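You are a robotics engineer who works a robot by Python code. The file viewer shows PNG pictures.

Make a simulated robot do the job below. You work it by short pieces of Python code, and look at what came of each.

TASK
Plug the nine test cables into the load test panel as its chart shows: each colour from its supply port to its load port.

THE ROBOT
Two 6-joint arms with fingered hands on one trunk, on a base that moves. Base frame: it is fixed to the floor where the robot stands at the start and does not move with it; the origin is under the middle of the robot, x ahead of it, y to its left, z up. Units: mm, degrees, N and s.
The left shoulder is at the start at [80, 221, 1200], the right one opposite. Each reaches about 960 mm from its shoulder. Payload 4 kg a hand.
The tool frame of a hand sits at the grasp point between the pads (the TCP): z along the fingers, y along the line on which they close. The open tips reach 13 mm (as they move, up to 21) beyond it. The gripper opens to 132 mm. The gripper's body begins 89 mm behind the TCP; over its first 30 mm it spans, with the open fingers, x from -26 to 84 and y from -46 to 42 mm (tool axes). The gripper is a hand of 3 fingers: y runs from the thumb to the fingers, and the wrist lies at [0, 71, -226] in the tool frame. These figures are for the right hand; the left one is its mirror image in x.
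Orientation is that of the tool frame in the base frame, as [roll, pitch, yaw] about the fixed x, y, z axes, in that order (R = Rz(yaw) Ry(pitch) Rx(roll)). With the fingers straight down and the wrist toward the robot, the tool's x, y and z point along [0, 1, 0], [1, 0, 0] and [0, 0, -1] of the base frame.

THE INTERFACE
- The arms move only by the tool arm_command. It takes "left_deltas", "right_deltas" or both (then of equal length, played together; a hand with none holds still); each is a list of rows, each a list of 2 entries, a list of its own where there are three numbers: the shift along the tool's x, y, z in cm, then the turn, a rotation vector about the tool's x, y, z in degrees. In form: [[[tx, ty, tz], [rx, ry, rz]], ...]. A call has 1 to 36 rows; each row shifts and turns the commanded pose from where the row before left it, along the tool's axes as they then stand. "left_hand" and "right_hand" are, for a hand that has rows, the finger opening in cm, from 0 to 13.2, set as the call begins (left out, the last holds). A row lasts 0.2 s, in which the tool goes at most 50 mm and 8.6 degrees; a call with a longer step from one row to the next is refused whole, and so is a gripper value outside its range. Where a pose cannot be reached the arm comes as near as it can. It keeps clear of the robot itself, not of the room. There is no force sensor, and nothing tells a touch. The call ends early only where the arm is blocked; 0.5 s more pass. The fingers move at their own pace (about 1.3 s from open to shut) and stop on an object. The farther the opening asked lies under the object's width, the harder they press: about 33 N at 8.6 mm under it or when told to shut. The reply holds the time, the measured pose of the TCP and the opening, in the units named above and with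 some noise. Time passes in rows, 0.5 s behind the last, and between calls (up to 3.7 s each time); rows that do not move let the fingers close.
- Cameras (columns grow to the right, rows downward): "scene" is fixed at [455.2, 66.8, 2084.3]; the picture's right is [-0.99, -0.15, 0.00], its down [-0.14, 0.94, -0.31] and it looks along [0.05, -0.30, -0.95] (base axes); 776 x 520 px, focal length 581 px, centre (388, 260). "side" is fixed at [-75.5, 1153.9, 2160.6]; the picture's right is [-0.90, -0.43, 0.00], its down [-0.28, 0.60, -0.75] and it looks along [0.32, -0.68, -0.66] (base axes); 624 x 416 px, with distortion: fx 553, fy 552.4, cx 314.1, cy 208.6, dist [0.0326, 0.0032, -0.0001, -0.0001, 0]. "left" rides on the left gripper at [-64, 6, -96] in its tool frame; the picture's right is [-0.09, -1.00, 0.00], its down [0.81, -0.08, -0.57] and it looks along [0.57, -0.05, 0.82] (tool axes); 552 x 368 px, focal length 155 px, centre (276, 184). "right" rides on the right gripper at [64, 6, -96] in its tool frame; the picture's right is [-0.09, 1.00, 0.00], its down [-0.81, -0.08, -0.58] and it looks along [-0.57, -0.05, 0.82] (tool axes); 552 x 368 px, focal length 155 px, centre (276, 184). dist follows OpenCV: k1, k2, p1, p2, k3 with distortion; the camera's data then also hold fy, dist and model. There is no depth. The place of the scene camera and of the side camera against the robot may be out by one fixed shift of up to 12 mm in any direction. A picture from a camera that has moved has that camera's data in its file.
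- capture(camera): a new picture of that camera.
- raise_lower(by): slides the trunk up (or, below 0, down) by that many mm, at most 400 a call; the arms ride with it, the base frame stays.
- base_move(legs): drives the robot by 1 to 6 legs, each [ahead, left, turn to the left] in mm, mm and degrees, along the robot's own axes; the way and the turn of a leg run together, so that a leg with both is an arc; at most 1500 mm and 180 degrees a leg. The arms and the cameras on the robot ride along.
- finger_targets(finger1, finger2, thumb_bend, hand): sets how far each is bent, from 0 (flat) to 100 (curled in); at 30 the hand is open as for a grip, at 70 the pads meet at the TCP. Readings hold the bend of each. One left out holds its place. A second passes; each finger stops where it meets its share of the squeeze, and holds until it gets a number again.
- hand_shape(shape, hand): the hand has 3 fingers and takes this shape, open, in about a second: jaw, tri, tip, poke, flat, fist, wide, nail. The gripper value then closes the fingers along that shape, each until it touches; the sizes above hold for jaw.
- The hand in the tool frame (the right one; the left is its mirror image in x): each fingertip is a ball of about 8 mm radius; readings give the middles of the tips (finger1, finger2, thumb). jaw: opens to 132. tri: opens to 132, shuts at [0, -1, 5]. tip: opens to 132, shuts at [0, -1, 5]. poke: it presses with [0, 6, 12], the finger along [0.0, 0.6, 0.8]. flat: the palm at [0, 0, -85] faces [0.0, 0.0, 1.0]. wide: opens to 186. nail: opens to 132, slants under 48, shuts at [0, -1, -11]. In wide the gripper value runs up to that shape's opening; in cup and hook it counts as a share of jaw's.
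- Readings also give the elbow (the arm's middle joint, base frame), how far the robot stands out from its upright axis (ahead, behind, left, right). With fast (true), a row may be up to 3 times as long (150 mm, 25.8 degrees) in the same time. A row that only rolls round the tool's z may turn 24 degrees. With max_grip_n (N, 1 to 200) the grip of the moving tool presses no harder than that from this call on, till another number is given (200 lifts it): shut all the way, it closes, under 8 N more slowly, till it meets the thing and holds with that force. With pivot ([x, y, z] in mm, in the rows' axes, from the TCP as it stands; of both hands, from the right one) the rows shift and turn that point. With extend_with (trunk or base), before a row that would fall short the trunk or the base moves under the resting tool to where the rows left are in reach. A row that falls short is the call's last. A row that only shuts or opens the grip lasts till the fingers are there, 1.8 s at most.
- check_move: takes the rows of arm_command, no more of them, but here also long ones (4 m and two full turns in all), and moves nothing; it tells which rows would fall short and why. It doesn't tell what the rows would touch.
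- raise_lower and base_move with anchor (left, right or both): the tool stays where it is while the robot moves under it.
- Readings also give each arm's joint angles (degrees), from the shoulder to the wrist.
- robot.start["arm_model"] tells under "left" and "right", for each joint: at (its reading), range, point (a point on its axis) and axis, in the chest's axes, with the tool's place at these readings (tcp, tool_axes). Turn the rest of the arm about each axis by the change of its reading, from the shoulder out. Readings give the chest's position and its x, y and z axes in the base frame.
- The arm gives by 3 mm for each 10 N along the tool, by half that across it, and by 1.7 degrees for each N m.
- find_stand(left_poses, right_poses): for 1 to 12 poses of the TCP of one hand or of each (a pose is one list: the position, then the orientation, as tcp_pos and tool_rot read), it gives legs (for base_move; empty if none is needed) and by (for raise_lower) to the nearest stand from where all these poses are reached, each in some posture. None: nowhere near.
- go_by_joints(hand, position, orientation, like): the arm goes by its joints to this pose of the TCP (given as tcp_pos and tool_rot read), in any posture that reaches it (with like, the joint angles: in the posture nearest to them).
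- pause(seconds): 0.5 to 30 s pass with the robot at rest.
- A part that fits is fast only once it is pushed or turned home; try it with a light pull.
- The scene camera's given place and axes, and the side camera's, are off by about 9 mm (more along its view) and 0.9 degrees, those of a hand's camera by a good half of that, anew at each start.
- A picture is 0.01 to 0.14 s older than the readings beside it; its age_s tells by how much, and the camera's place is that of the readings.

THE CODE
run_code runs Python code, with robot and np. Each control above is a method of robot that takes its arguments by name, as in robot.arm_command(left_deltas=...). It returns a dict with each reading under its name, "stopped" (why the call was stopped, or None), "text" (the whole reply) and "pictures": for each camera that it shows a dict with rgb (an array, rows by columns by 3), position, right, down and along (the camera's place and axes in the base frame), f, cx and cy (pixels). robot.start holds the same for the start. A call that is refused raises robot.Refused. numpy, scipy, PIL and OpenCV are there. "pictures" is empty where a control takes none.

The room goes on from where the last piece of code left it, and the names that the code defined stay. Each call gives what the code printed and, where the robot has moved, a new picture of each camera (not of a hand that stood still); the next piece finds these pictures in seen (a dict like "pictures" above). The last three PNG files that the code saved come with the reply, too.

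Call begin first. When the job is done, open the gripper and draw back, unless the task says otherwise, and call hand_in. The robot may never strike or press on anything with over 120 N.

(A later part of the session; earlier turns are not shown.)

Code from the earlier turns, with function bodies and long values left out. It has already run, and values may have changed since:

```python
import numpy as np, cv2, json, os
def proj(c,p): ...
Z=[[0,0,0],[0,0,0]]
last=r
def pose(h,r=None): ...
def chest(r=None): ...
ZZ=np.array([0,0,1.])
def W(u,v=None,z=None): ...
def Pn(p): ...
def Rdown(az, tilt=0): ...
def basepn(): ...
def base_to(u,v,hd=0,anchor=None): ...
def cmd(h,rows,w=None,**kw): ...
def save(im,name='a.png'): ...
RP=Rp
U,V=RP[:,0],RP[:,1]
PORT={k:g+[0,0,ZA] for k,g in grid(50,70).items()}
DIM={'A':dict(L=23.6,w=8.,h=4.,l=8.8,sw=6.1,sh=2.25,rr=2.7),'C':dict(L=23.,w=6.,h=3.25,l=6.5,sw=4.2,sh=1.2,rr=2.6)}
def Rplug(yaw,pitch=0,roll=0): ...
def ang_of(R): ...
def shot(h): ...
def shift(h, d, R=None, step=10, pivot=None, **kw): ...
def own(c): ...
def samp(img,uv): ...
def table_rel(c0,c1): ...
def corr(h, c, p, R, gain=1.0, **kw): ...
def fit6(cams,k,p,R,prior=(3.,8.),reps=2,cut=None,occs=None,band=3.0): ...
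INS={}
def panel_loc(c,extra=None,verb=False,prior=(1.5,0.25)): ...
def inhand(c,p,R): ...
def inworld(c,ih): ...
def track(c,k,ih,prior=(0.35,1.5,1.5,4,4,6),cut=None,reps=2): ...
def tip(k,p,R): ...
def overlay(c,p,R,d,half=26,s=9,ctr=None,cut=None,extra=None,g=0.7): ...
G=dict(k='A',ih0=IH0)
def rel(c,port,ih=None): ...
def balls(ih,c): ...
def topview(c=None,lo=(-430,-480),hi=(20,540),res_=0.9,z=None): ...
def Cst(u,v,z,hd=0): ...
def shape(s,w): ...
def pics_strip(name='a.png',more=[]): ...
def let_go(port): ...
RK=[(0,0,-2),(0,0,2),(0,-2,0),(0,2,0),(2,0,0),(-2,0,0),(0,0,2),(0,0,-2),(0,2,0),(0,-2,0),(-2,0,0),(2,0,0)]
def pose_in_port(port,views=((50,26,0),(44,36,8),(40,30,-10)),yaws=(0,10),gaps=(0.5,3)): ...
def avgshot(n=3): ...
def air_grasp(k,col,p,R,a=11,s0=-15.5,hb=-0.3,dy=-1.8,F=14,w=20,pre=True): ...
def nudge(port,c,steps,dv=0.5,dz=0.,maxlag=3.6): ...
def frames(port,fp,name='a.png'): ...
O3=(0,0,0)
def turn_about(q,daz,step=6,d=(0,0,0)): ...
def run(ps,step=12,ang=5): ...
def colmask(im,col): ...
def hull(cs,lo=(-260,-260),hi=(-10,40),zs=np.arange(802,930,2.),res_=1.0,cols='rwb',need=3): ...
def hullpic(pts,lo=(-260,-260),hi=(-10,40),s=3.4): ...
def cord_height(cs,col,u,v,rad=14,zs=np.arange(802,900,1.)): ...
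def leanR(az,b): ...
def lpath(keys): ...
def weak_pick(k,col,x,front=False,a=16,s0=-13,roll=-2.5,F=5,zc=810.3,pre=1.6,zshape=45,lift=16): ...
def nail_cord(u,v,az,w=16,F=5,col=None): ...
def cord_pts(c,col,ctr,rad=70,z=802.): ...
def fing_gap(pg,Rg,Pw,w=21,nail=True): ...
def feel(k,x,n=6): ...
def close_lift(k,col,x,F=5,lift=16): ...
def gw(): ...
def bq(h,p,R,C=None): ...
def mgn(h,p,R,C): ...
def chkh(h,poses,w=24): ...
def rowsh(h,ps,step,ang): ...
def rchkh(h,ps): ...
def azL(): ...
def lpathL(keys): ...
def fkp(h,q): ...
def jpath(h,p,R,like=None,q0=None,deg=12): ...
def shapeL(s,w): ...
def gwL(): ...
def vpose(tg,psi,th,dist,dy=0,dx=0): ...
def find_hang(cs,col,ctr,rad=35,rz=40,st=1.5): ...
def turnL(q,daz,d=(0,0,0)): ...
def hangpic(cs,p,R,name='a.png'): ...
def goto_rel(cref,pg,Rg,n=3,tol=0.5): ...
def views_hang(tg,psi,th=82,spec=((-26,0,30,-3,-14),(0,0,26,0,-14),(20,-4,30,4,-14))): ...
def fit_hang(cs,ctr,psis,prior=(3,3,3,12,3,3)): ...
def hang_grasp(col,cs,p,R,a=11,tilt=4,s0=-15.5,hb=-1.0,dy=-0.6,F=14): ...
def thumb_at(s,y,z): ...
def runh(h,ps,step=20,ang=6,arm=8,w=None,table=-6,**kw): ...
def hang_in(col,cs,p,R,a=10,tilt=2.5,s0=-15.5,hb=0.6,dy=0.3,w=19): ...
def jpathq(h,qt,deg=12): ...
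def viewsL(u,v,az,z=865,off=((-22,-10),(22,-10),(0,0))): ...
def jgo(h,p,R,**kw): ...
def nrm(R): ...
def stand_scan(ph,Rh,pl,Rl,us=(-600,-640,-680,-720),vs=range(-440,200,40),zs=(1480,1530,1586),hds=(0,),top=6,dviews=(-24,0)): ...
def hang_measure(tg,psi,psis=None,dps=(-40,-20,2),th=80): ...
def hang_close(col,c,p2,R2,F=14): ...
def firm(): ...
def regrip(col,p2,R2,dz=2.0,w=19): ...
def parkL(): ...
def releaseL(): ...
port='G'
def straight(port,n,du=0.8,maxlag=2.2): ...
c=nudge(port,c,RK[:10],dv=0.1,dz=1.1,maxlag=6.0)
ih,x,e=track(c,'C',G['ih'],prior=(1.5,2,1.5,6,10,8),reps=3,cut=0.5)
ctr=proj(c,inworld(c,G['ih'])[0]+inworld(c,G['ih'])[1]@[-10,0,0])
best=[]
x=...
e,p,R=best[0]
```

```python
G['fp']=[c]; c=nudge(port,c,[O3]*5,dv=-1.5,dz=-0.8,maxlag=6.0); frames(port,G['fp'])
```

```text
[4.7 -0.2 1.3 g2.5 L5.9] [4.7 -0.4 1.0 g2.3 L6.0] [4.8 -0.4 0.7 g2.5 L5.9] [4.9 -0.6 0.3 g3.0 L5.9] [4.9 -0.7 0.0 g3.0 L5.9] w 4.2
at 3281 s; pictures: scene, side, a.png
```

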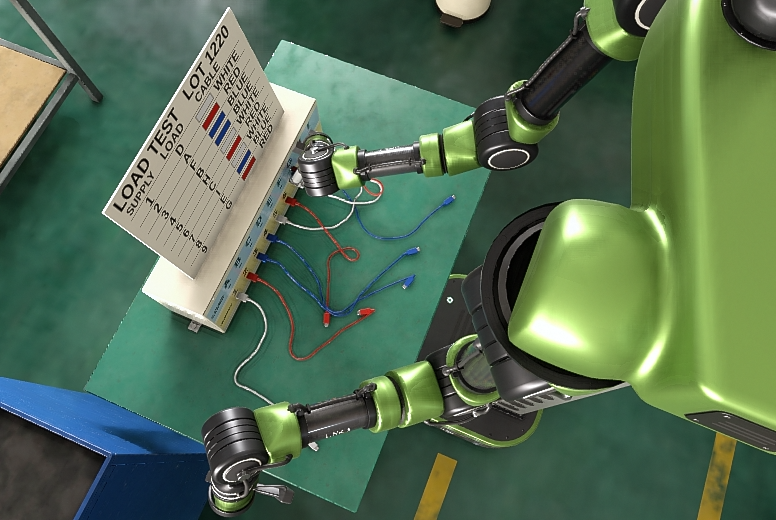

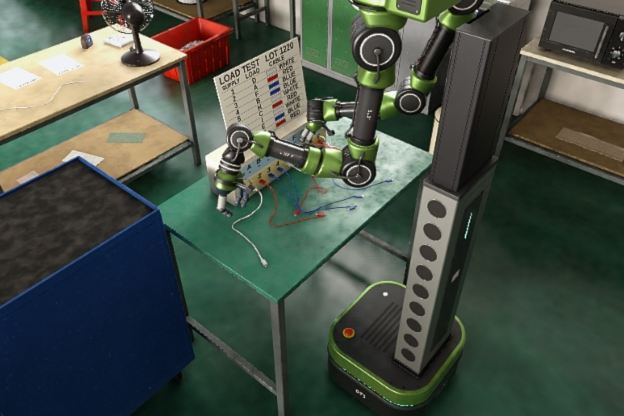

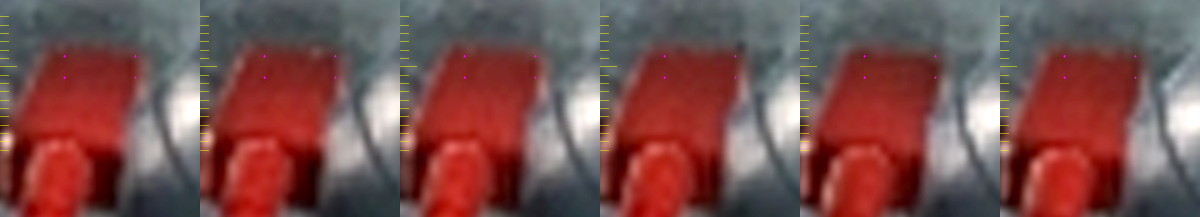

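```python
shift('right',-U*4.0+V*0.8+ZZ*0.6,step=2); cmd('right',[Z,Z],max_grip_n=8); ca=panel_loc(shot('right')); cmd('right',[Z],w=30,max_grip_n=30); cb=panel_loc(shot('right'))
shift('right',ZZ*14+V*2-U*2,step=5); cc=panel_loc(shot('right')); shift('right',ZZ*20-U*6,step=8); cd=panel_loc(shot('right'))
ctrp=lambda q:proj(q,W(PORT[port]+[-14,0,0]))
save(np.hstack([overlay(q,W(PORT[port]+[-3,0,0]),Rplug(0),DIM['C'],half=24,s=6,g=0.5,ctr=ctrp(q),cut=3) for q in (ca,cb,cc,cd)]))
```

```text
at 3287 s; pictures: scene, right, side, a.png
```

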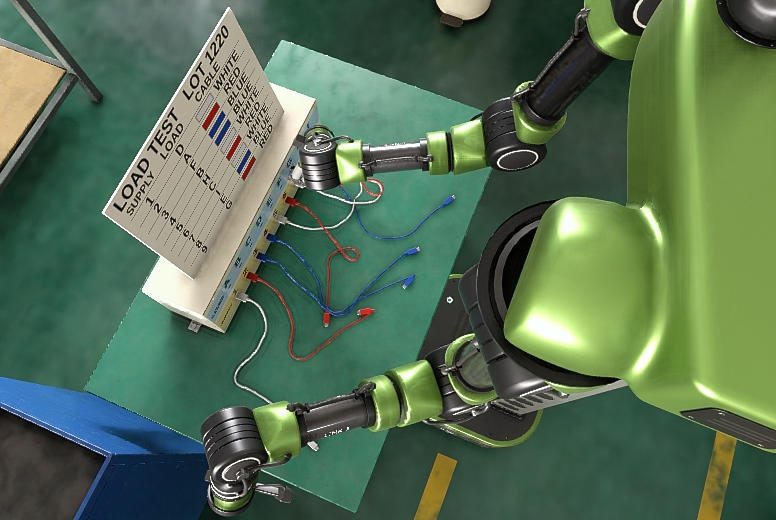

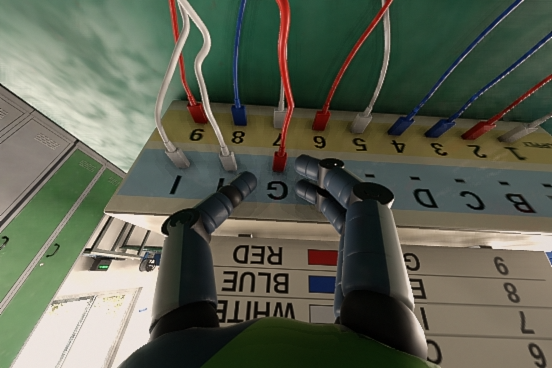

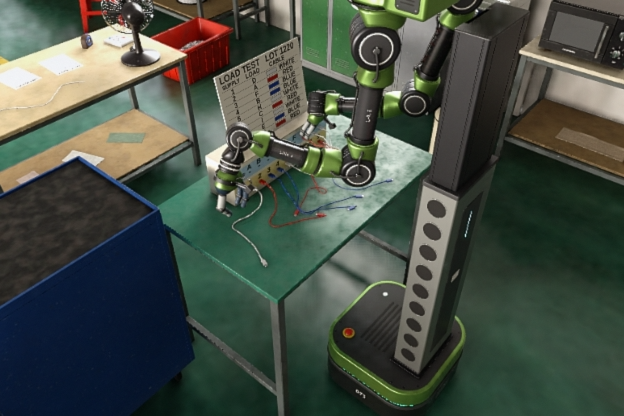

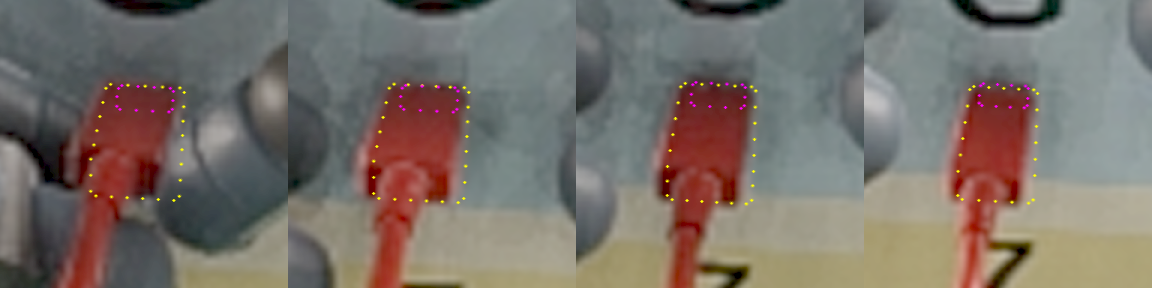

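```python
INS['G']='r'; cmd('right',[Z],w=22); p,R=pose_in_port(port,yaws=(-5,0),gaps=(2,3.5)); save(np.hstack(G['ppics']))
```

```text
G 0.84 [-3.34  0.25  0.27] [-3.25  1.94  0.14]
at 3291 s; pictures: scene, right, side, a.png
```

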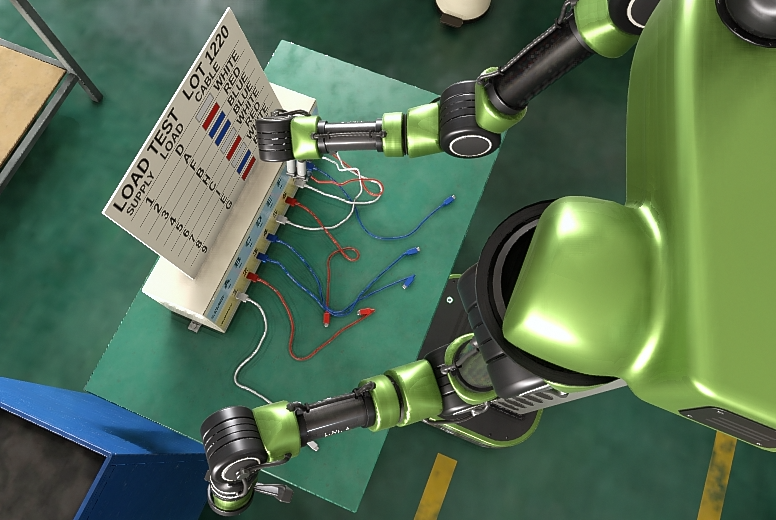

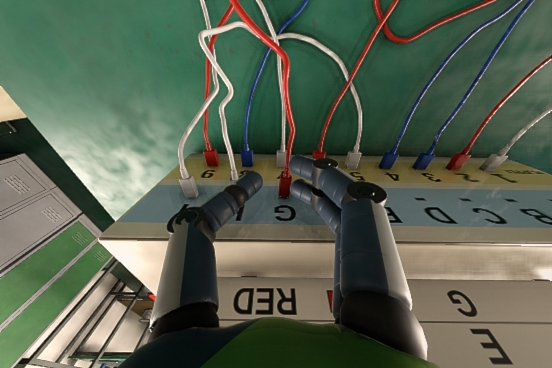

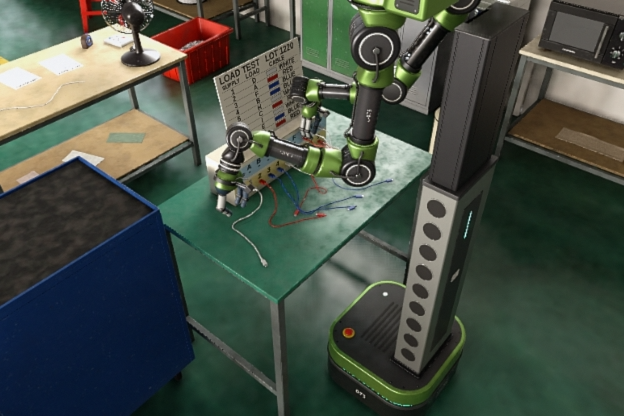

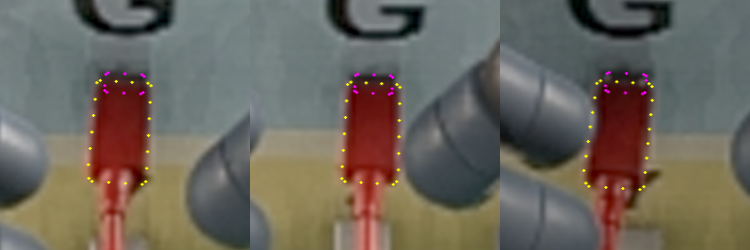

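```python
air_grasp('C','r',p,R,a=10,s0=-16.5,hb=1.0,dy=0,F=22,w=20); c=G['c']; print(rel(c,port)); pics_strip('b.png')
r0=rel(c,port); G['ucmd']=r0[0]; G['fp']=[c]; c=nudge(port,c,[O3,O3,(0,0,1.5),(0,0,1.5),O3]+RK[:6],dv=0,dz=r0[2],maxlag=6.5); frames(port,G['fp'])
```

```text
err [-0.13 -0.15  0.1   0.23  0.02 -0.01] moved [ 0.   -0.23 -0.04 -0.58 -0.92  0.22] 0.77
w 4.2 fit [ 0.11  0.68 -0.21  1.25  2.47  2.27] 0.96 balls [-35.5    8.62  -1.08 -12.27  11.39   0.03 -21.68 -12.12   1.03]
[ 3.13  0.47 -0.56 -0.83  0.32  0.76]
[3.2 0.6 -0.5 g4.2 L0.8] [3.2 0.6 -0.5 g4.2 L1.7] [3.4 0.3 -0.6 g4.3 L2.4] [3.6 -0.0 -1.0 g4.4 L3.1] [3.6 -0.1 -1.1 g4.6 L4.0] [3.8 -0.5 -0.6 g4.4 L4.7] [4.2 -0.3 -0.6 g4.1 L5.2] [4.7 -0.6 -0.7 g4.3 L5.6] [7.2 0.0 -0.3 g1.2 L4.0] [7.4 -0.2 -1.0 g1.1 L4.7] [7.6 0.0 -1.1 g1.4 L5.3] w 3.9
at 3303 s; pictures: scene, right, side, b.png, a.png
```

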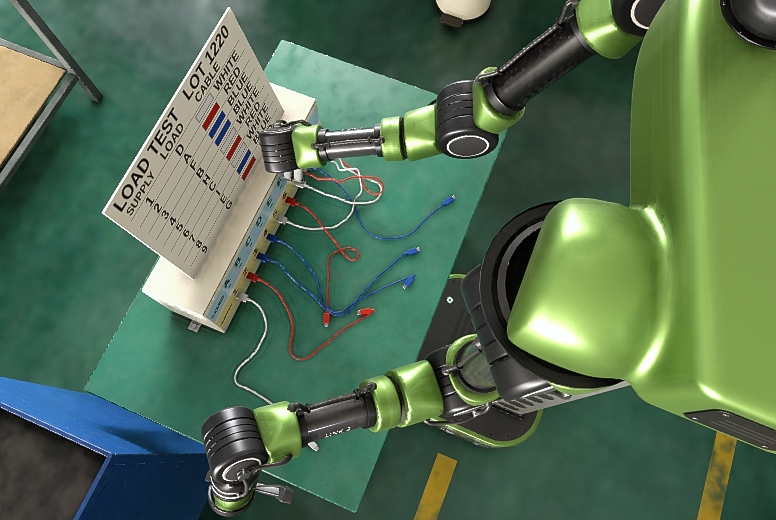

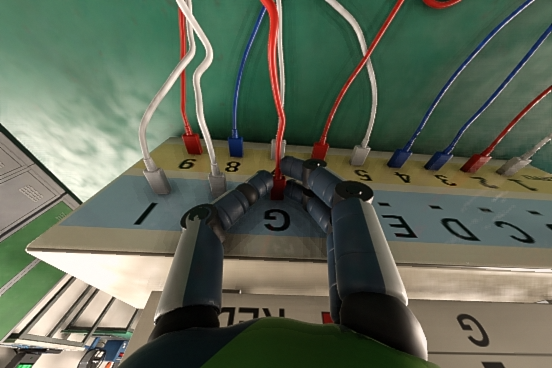

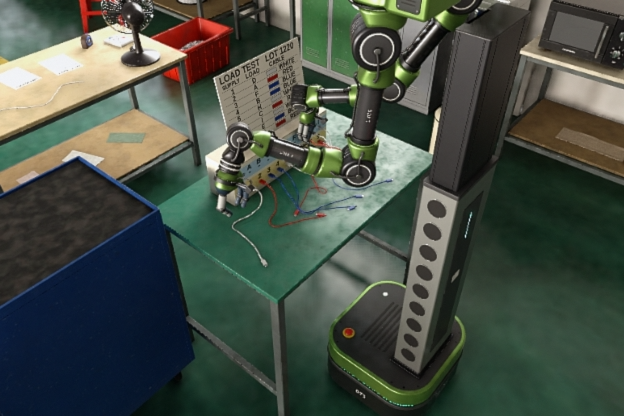

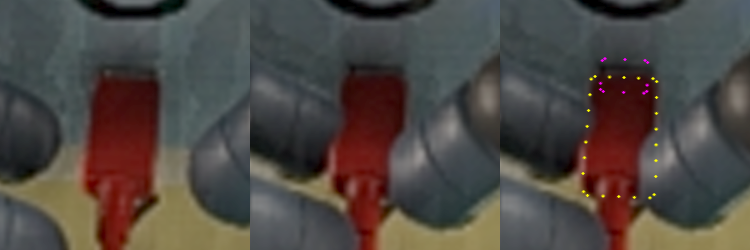

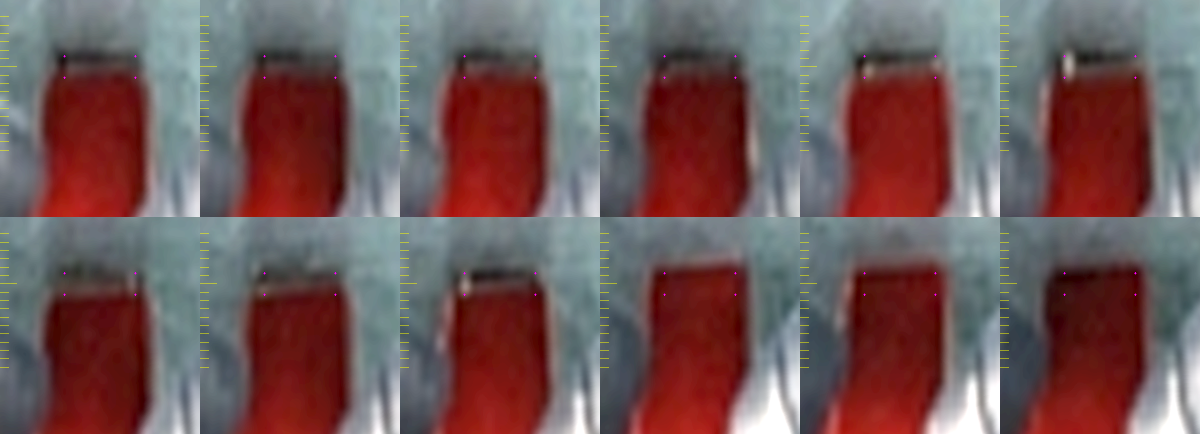

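```python
G['fp']=[c]; c=nudge(port,c,RK[6:10],dv=0,dz=-0.5,maxlag=6.8); print(let_go(port)); p,R=pose_in_port(port,yaws=(0,),gaps=(0.5,2)); save(np.hstack(G['ppics']+[G['seatpic']]))
runh('right',[(W(-90,-110,990),Rdown(186))],step=25)
```

```text
[7.8 0.4 -1.0 g1.0 L6.1] [7.8 -0.0 -0.8 g1.0 L6.8] [7.9 -0.1 -0.8 g0.8 L6.7] [8.0 0.0 -0.4 g0.8 L6.7] w 4.0
seat G [-0.3 -0.   0. ] [ 0. -0.  0.] 0.83
-0.30000000000004073
G 0.93 [0.   0.46 0.14] [-0.08  1.28 -4.89]
at 3314 s; pictures: scene, right, side, a.png
```

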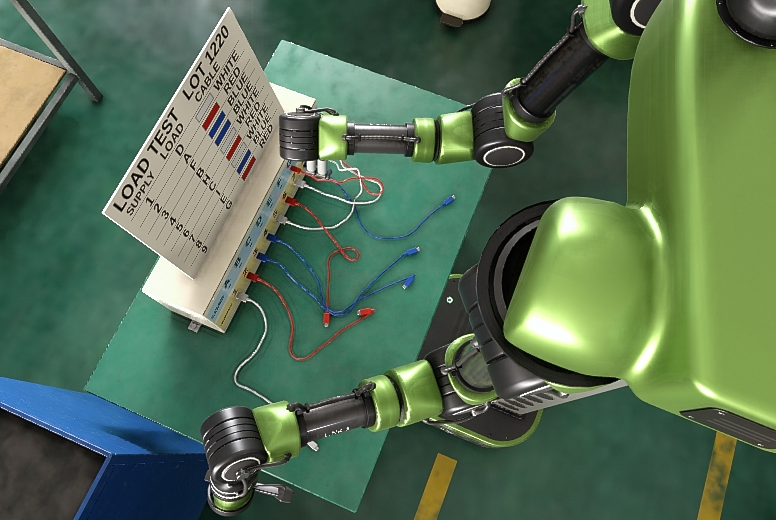

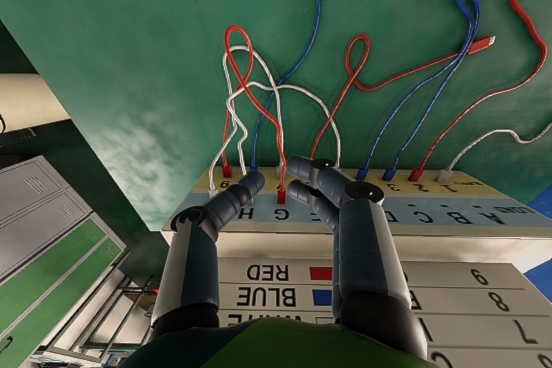

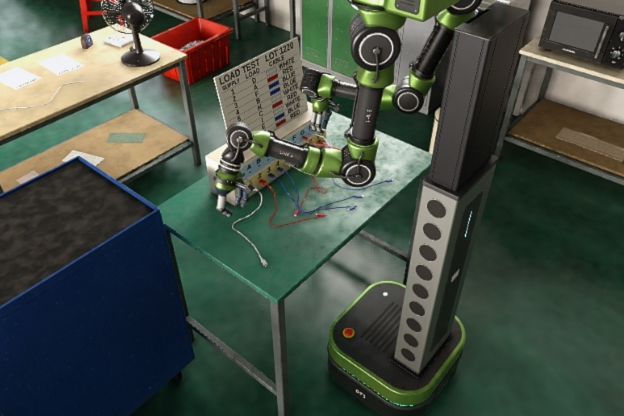

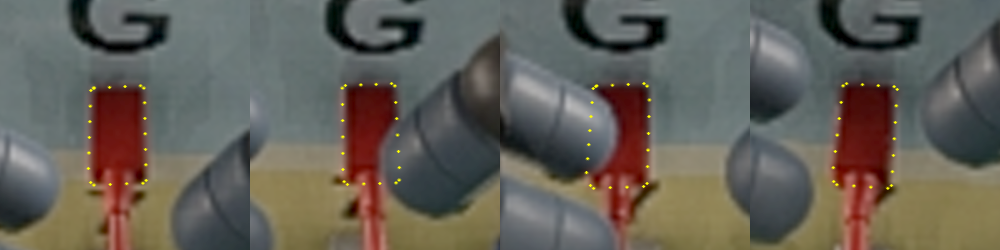

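```python
def waitR():
    b,_=basepn(); ps=jpathq('right',[12,-14,0,100,29,-95,26]); o=chkh('right',ps); print('R',o,Pn(ps[-1][0]).round(),'lowest',min(Pn(p)[2] for p,R in ps).round()); return ps
ps=waitR(); print([Pn(p).round().tolist() for p,R in ps[::2]],rchkh('right',ps)[:80])
for st in ((-640,-100),(-660,-130),(-660,-170)): print(st,[(lambda t:(t[0],t[1].round().tolist() if t[1] is not None else None))(mgn('left',W(-322,-152,798),Rdown(az),Cst(*st,1586))) for az in (215,225)])
```

```text
R {'joint': 10, 'table': 109, 'panel': 61, 'arm': 291} [-175. -218.  929.] lowest 929.0
[[-91.0, -118.0, 971.0], [-97.0, -143.0, 948.0], [-114.0, -177.0, 937.0], [-150.0, -209.0, 931.0]] every row is in reach
right fingertips at the last pose, as now bent (base frame
(-640, -100) [(9, [-47.0, -5.0, 0.0, 69.0, 13.0, -24.0, 163.0]), (2, [-50.0, -5.0, 0.0, 69.0, -7.0, -24.0, -170.0])]
(-660, -130) [(24, [-40.0, -6.0, 0.0, 70.0, 22.0, -26.0, 148.0]), (-2, [-43.0, -7.0, 0.0, 70.0, 4.0, -24.0, 174.0])]
(-660, -170) [(35, [-33.0, -10.0, 0.0, 73.0, 30.0, -29.0, 137.0]), (12, [-36.0, -10.0, 0.0, 74.0, 14.0, -24.0, 160.0])]
at 3314 s; pictures: scene, side
```

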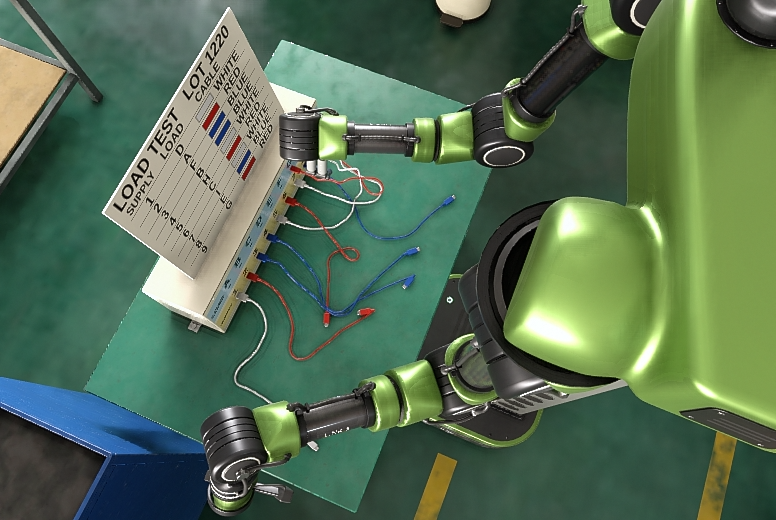

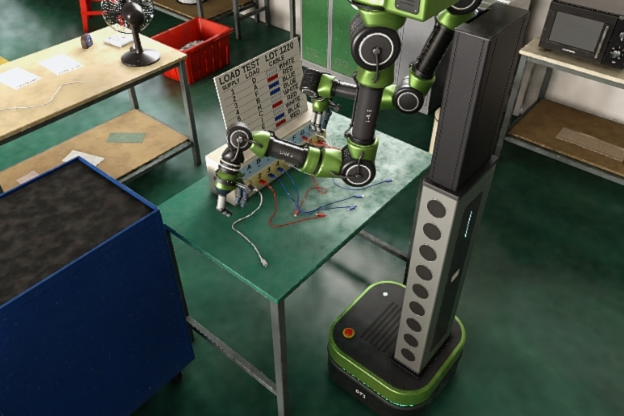

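```python
base_to(-660,-170)
def waitR():
    ps=jpathq('right',[14,-14,0,106,29,-98,26]); o=chkh('right',ps); print('R',o,Pn(ps[-1][0]).round(),'lowest',min(Pn(p)[2] for p,R in ps).round()); runh('right',ps,step=35,ang=7.5,w=30)
waitR()
ps,qt=jpath('left',W(-320,-100,990),Rdown(215)); print(qt,chkh('left',ps),[Pn(p).round().tolist() for p,R in ps[::4]],rchkh('left',ps)[:100])
runh('left',ps,step=35,ang=7.5); shapeL('nail',24); runh('left',[(W(-320,-140,900),Rdown(224))],step=30); csL=viewsL(-322,-152,224,z=850)
lo,hi=(-400,-260),(-240,-60); pts=hull(csL,lo=lo,hi=hi,zs=np.arange(794,840,2.),cols='b',need=2); save(hullpic(pts,lo=lo,hi=hi,s=3.5),'b.png')
for u_,v_ in ((-312,-130),(-322,-152),(-330,-170)): print(cord_height(csL,'b',u_,v_,rad=9,zs=np.arange(792,830,1.)))
```

```text
R {'joint': 10, 'table': 138, 'panel': 122, 'arm': 292} [-221. -397.  969.] lowest 962.0
SHORT by 4 []
[-23.1  -22.17   0.   117.19  22.63 -61.56 143.47] {'joint': 25, 'table': 176, 'panel': 126, 'arm': 207} [[-266.0, 299.0, 1064.0], [-154.0, 221.0, 1080.0], [-106.0, 160.0, 1103.0], [-119.0, 109.0, 1089.0], [-184.0, 38.0, 1037.0], [-290.0, -70.0, 993.0]] every row is in reach
left fingertips at the last pose, as now bent (base frame): [[440.0, -398.0, 9
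SHORT by 4 []
(array([-310.3, -130.4,  799. ]), 72, 1.03)
(array([-319. , -153.2,  799. ]), 68, 1.01)
(array([-327.2, -170.7,  797. ]), 63, 0.97)
at 3340 s; pictures: scene, right, left, side, b.png
```

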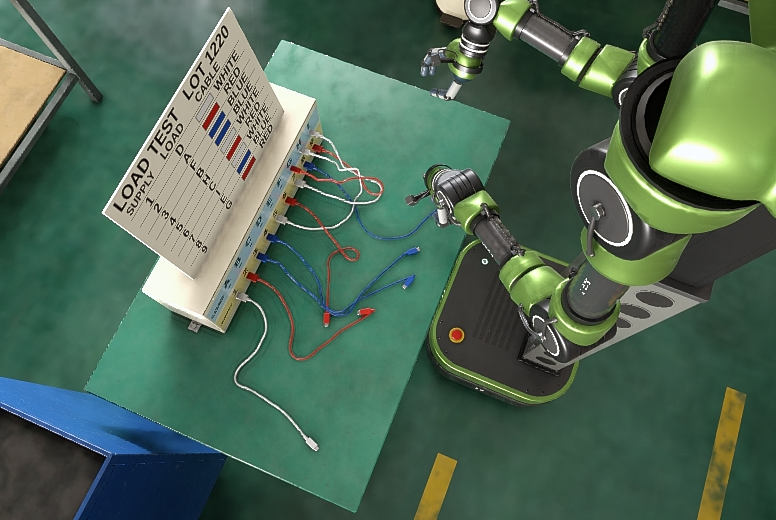

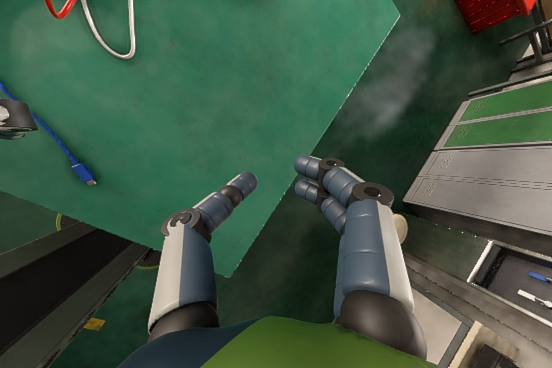

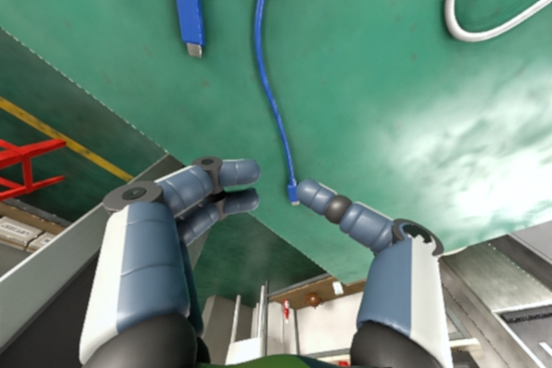

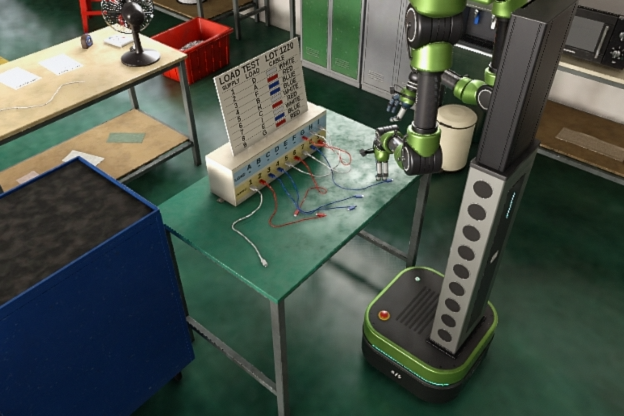

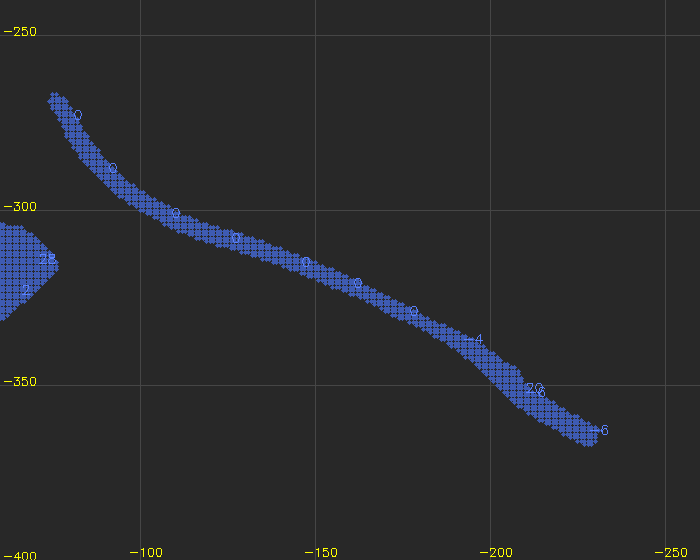

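```python
def nailL(u,v,az,col,w=20,F=5,back=(0,0)):
    R=Rdown(az); runh('left',[(W(u,v,845),R)],w=w+6); runh('left',[(W(u,v,816),R)],step=10,table=-14); c0=shot('left')
    g=np.mgrid[-9:9.1:.5,-9:9.1:.5].reshape(2,-1).T; m=samp(colmask(c0['rgb'],col).astype(np.float32),proj(c0,W(np.c_[g+[u,v],np.full(len(g),802.)])))*(np.hypot(*g.T)<9)
    d=(g*m[:,None]).sum(0)/max(m.sum(),1e-6); y=(R[:,1]@RP)[:2]; d=y*(d@y); print('cord off',d,m.sum().round()); u,v=u+d[0],v+d[1]
    corr('left',c0,W(u,v,803),R,w=w); c1=shot('left'); cref=c1; ca=c1; zs=[]
    for i in range(8):
        shift('left',-ZZ*1.2); c=shot('left'); c2=table_rel(cref,c); zs.append('%.1f/%.1f'%(Pn(c['tp'])[2],Pn(c2['tp'])[2]))
        if Pn(c['tp'])[2]<795.5: break
        if i>1 and Pn(c1['tp'])[2]-Pn(c2['tp'])[2]<0.45 and Pn(c['tp'])[2]<800.3: break
        c1=c2
    print(' '.join(zs)); cmd('left',[Z],w=0,max_grip_n=F); cb=shot('left'); print(gwL(),np.array(last['left_fingertips']).ravel())
    shift('left',ZZ*35+RP@[*back,0],step=8); c=shot('left')
    save(np.hstack([cv2.resize(q['rgb'][100:270,190:360],None,fx=2.3,fy=2.3,interpolation=cv2.INTER_CUBIC) for q in (ca,cb,c)]))
nailL(-318,-151,228,'b',back=(8,3))
```

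```text
cord off [-0.26  0.23] 208.0
802.3/802.4 800.7/801.2 798.6/799.6 798.1/799.1
0.1 [-12.6   4.9  -9.9  12.5   5.3 -10.    0.4  -4.9 -10.5]
at 3350 s; pictures: scene, left, side, a.png
```

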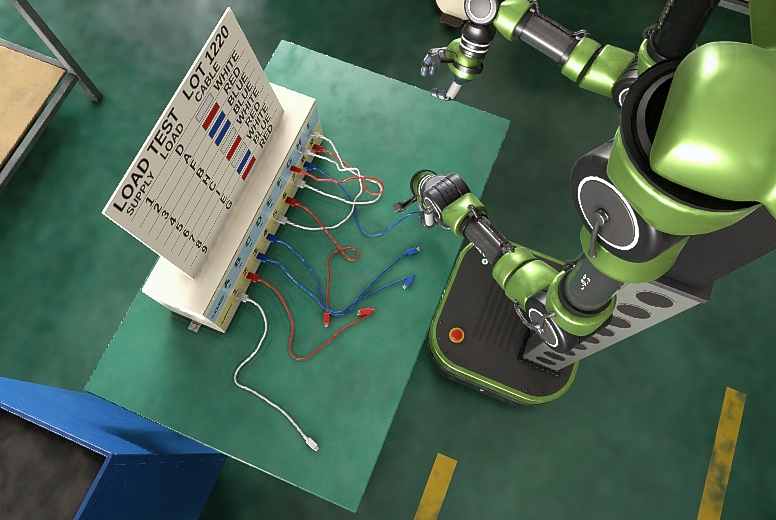

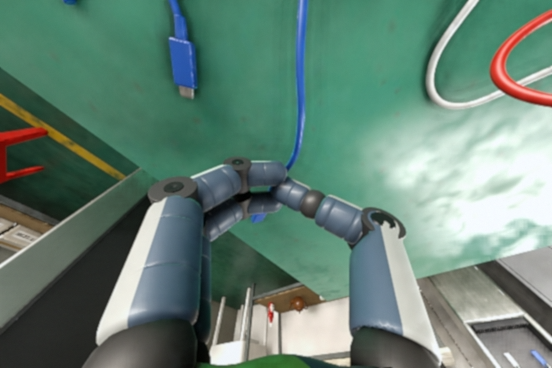

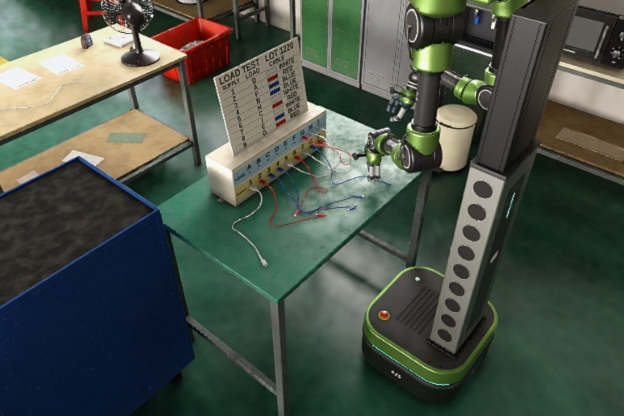

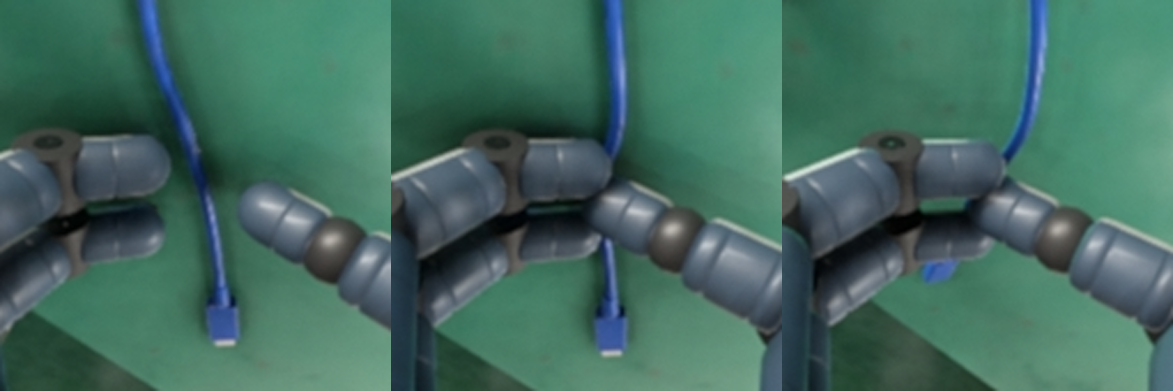

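```python
runh('left',[(W(-290,-125,880),Rdown(222)),(W(-262,-85,932),Rdown(215))],step=12); base_to(-715,-150,anchor='left')
def hang_find(col,psi=220,off=(40,-35)):
    hd=np.radians(azL()); tg=pose('left')[0]+RP@[off[0]*np.cos(hd),off[0]*np.sin(hd),off[1]]
    jgo('right',*vpose(tg,psi+16,66,70,-5,-15)); cs=[avgshot(2)]
    for dp,dy,dx in ((0,0,-18),(-18,5,-15)):
        runh('right',[vpose(tg,psi+dp,70,62,dy,dx)]); cs.append(avgshot(2))
    save(np.hstack([cv2.resize(q['rgb'][0:260,150:410],None,fx=1.6,fy=1.6,interpolation=cv2.INTER_CUBIC) for q in cs]))
    ct,s_=find_hang(cs,col,tg,rad=45,rz=42); print(Pn(tg),Pn(ct),s_); return cs,ct
cs,ct=hang_find('b'); ph,Rh=fit_hang(cs,ct+ZZ*2,(180,215,250,300),prior=(5,5,5,20,15,15)); hangpic(cs,ph,Rh,'b.png')
```

```text
[-293.08 -108.2   896.9 ] [-323.08  -87.2   854.9 ] 0.17043750520297135
1.131 [-325.1  -85.8  840.1] axis [-0.08 -0.03 -1.  ] normal 317
1.160 [-322.1  -85.2  847.6] axis [ 0.12  0.1  -0.99] normal 145
1.161 [-325.7  -85.2  845.4] axis [ 0.01  0.15 -0.99] normal 262
at 3362 s; pictures: scene, right, left, side, a.png, b.png
```

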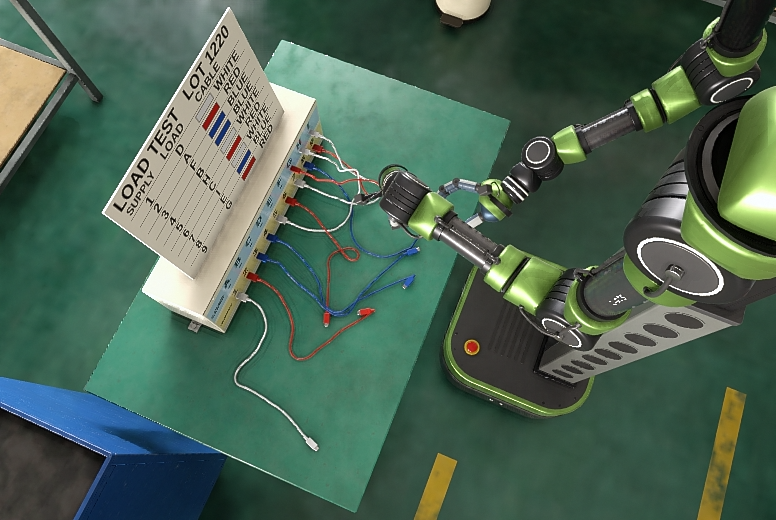

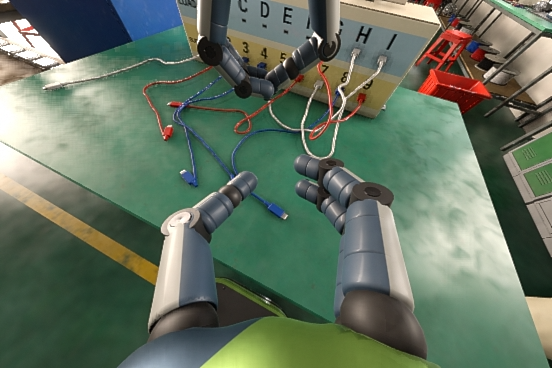

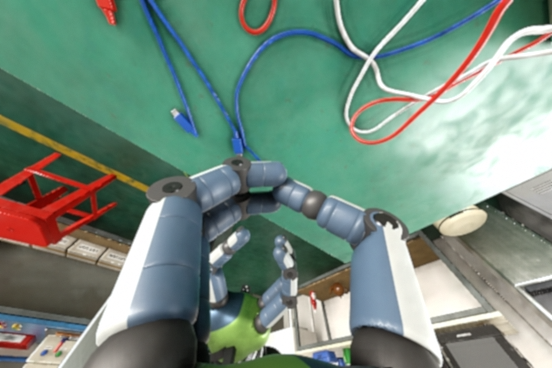

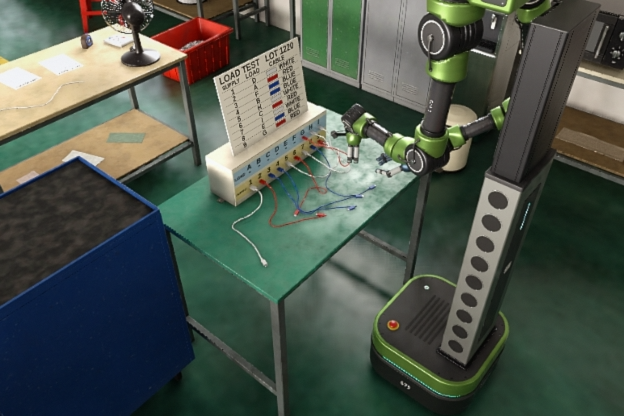

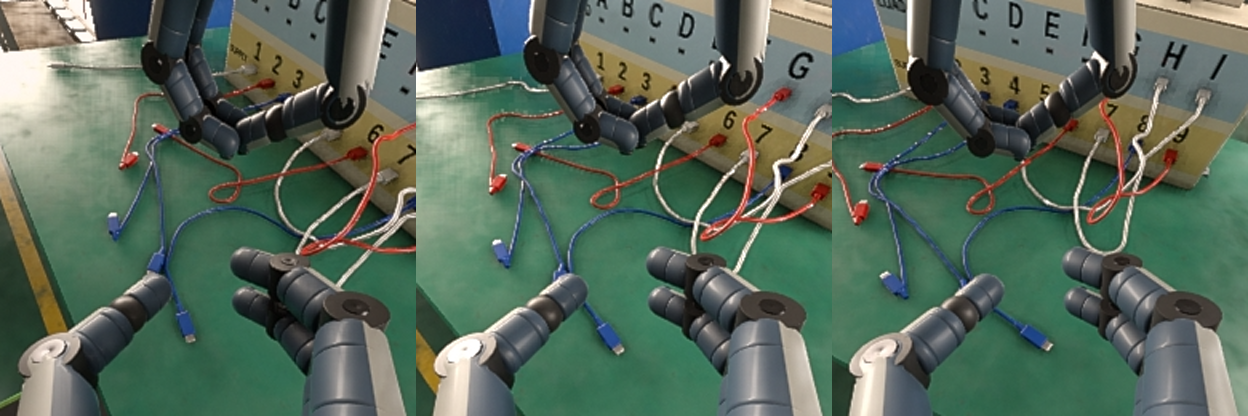

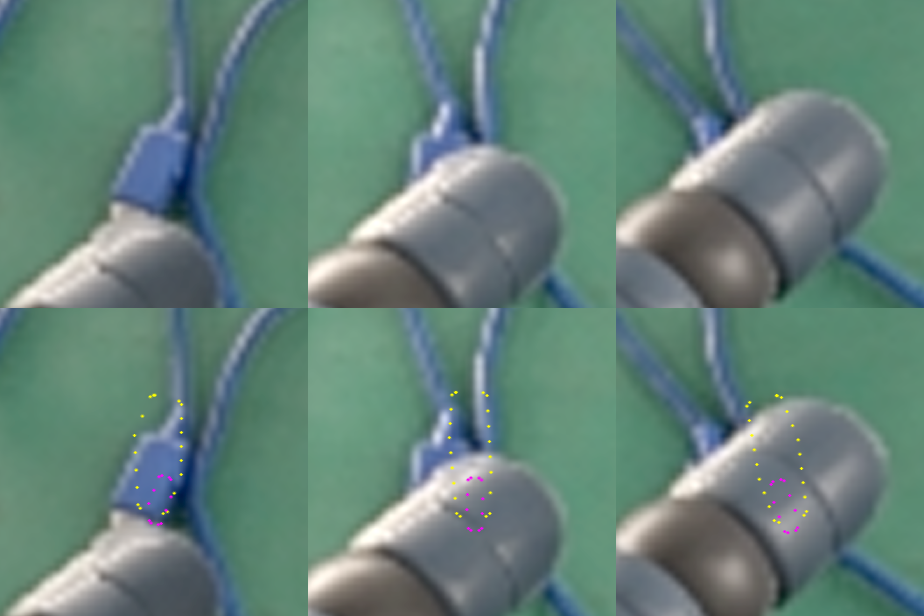

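```python
runh('right',[(pose('right')[0]+RP@[-10,-110,30],pose('right')[1])],step=30); waitR(); base_to(-660,-130); cmd('left',[Z],w=24,max_grip_n=30)
runh('left',[(W(-320,-90,900),Rdown(215))],step=30); csL=viewsL(-335,-95,215,z=850)
lo,hi=(-410,-190),(-220,60); pts=hull(csL,lo=lo,hi=hi,zs=np.arange(794,830,2.),cols='b',need=2); save(hullpic(pts,lo=lo,hi=hi,s=3.5),'b.png')
save(topview(csL[2],lo=(-410,-190),hi=(-220,60),res_=0.3,z=802))
```

```text
R {'joint': 17, 'table': 132, 'panel': 276, 'arm': 131} [-281. -383.  969.] lowest 953.0
at 3376 s; pictures: scene, right, left, side, b.png, a.png
```

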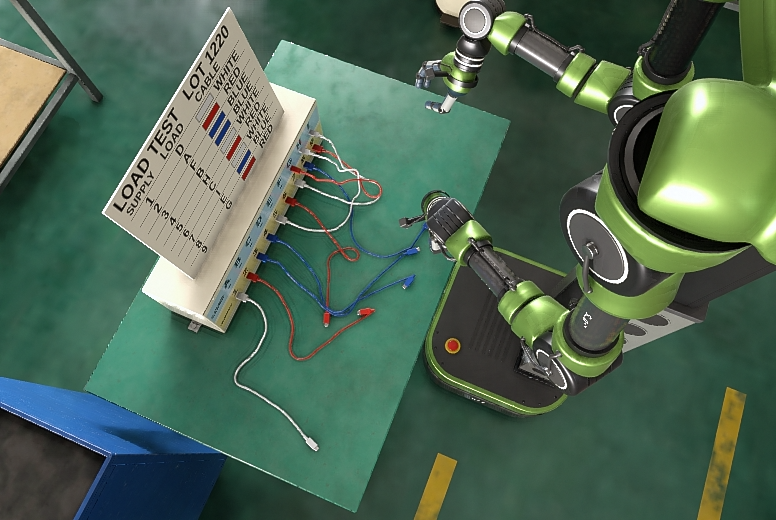

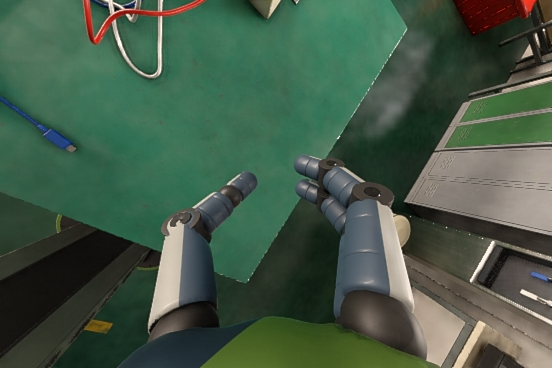

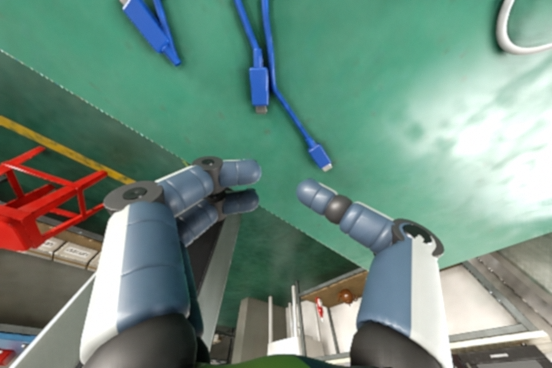

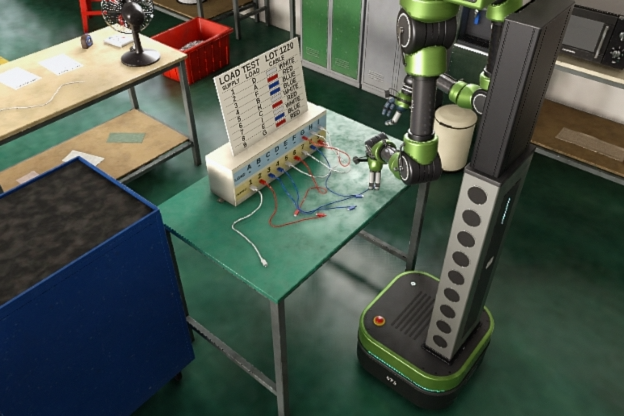

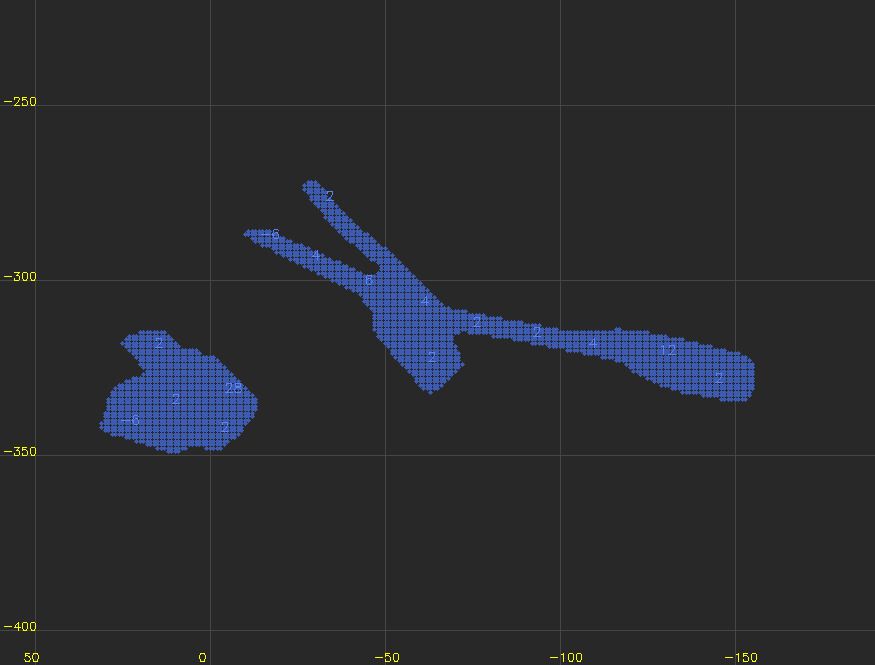

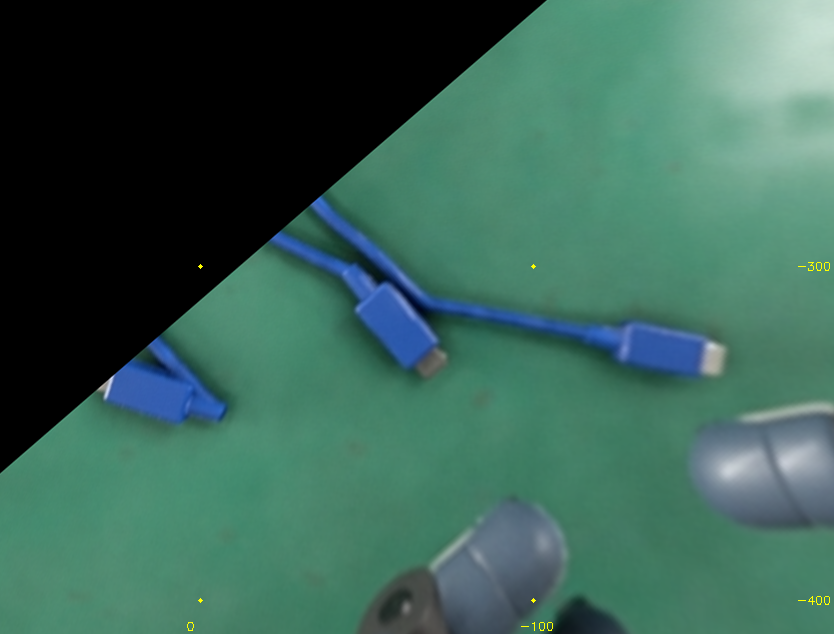

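```python
runh('left',[(W(-330,-70,960),Rdown(215))],step=30); ps=jpathq('left',[10,-15,0,112,30,-80,120]); print(chkh('left',ps),Pn(ps[-1][0])); runh('left',ps,step=35,ang=7.5)
shape('nail',24); print(mgn('right',W(-318,-101,797),Rdown(74),chest()),mgn('right',W(-325,-190,797),Rdown(60),chest()))
jgo('right',W(-325,-200,940),leanR(60,12)); runh('right',[(W(-318,-105,870),Rdown(74))],step=25); c=shot('right'); save(topview(c,lo=(-410,-190),hi=(-220,60),res_=0.3,z=802))
```

```text
{'joint': 30, 'table': 147, 'panel': 219, 'arm': 221} [-267.68   98.87  985.03]
(28, array([-35.25,  14.38,   0.  ,  44.39,  30.08, -87.15,  41.77])) (25, array([-22.07,   2.38,   0.  ,  60.37,  30.4 , -90.24,  44.42]))
at 3386 s; pictures: scene, right, left, side, a.png
```

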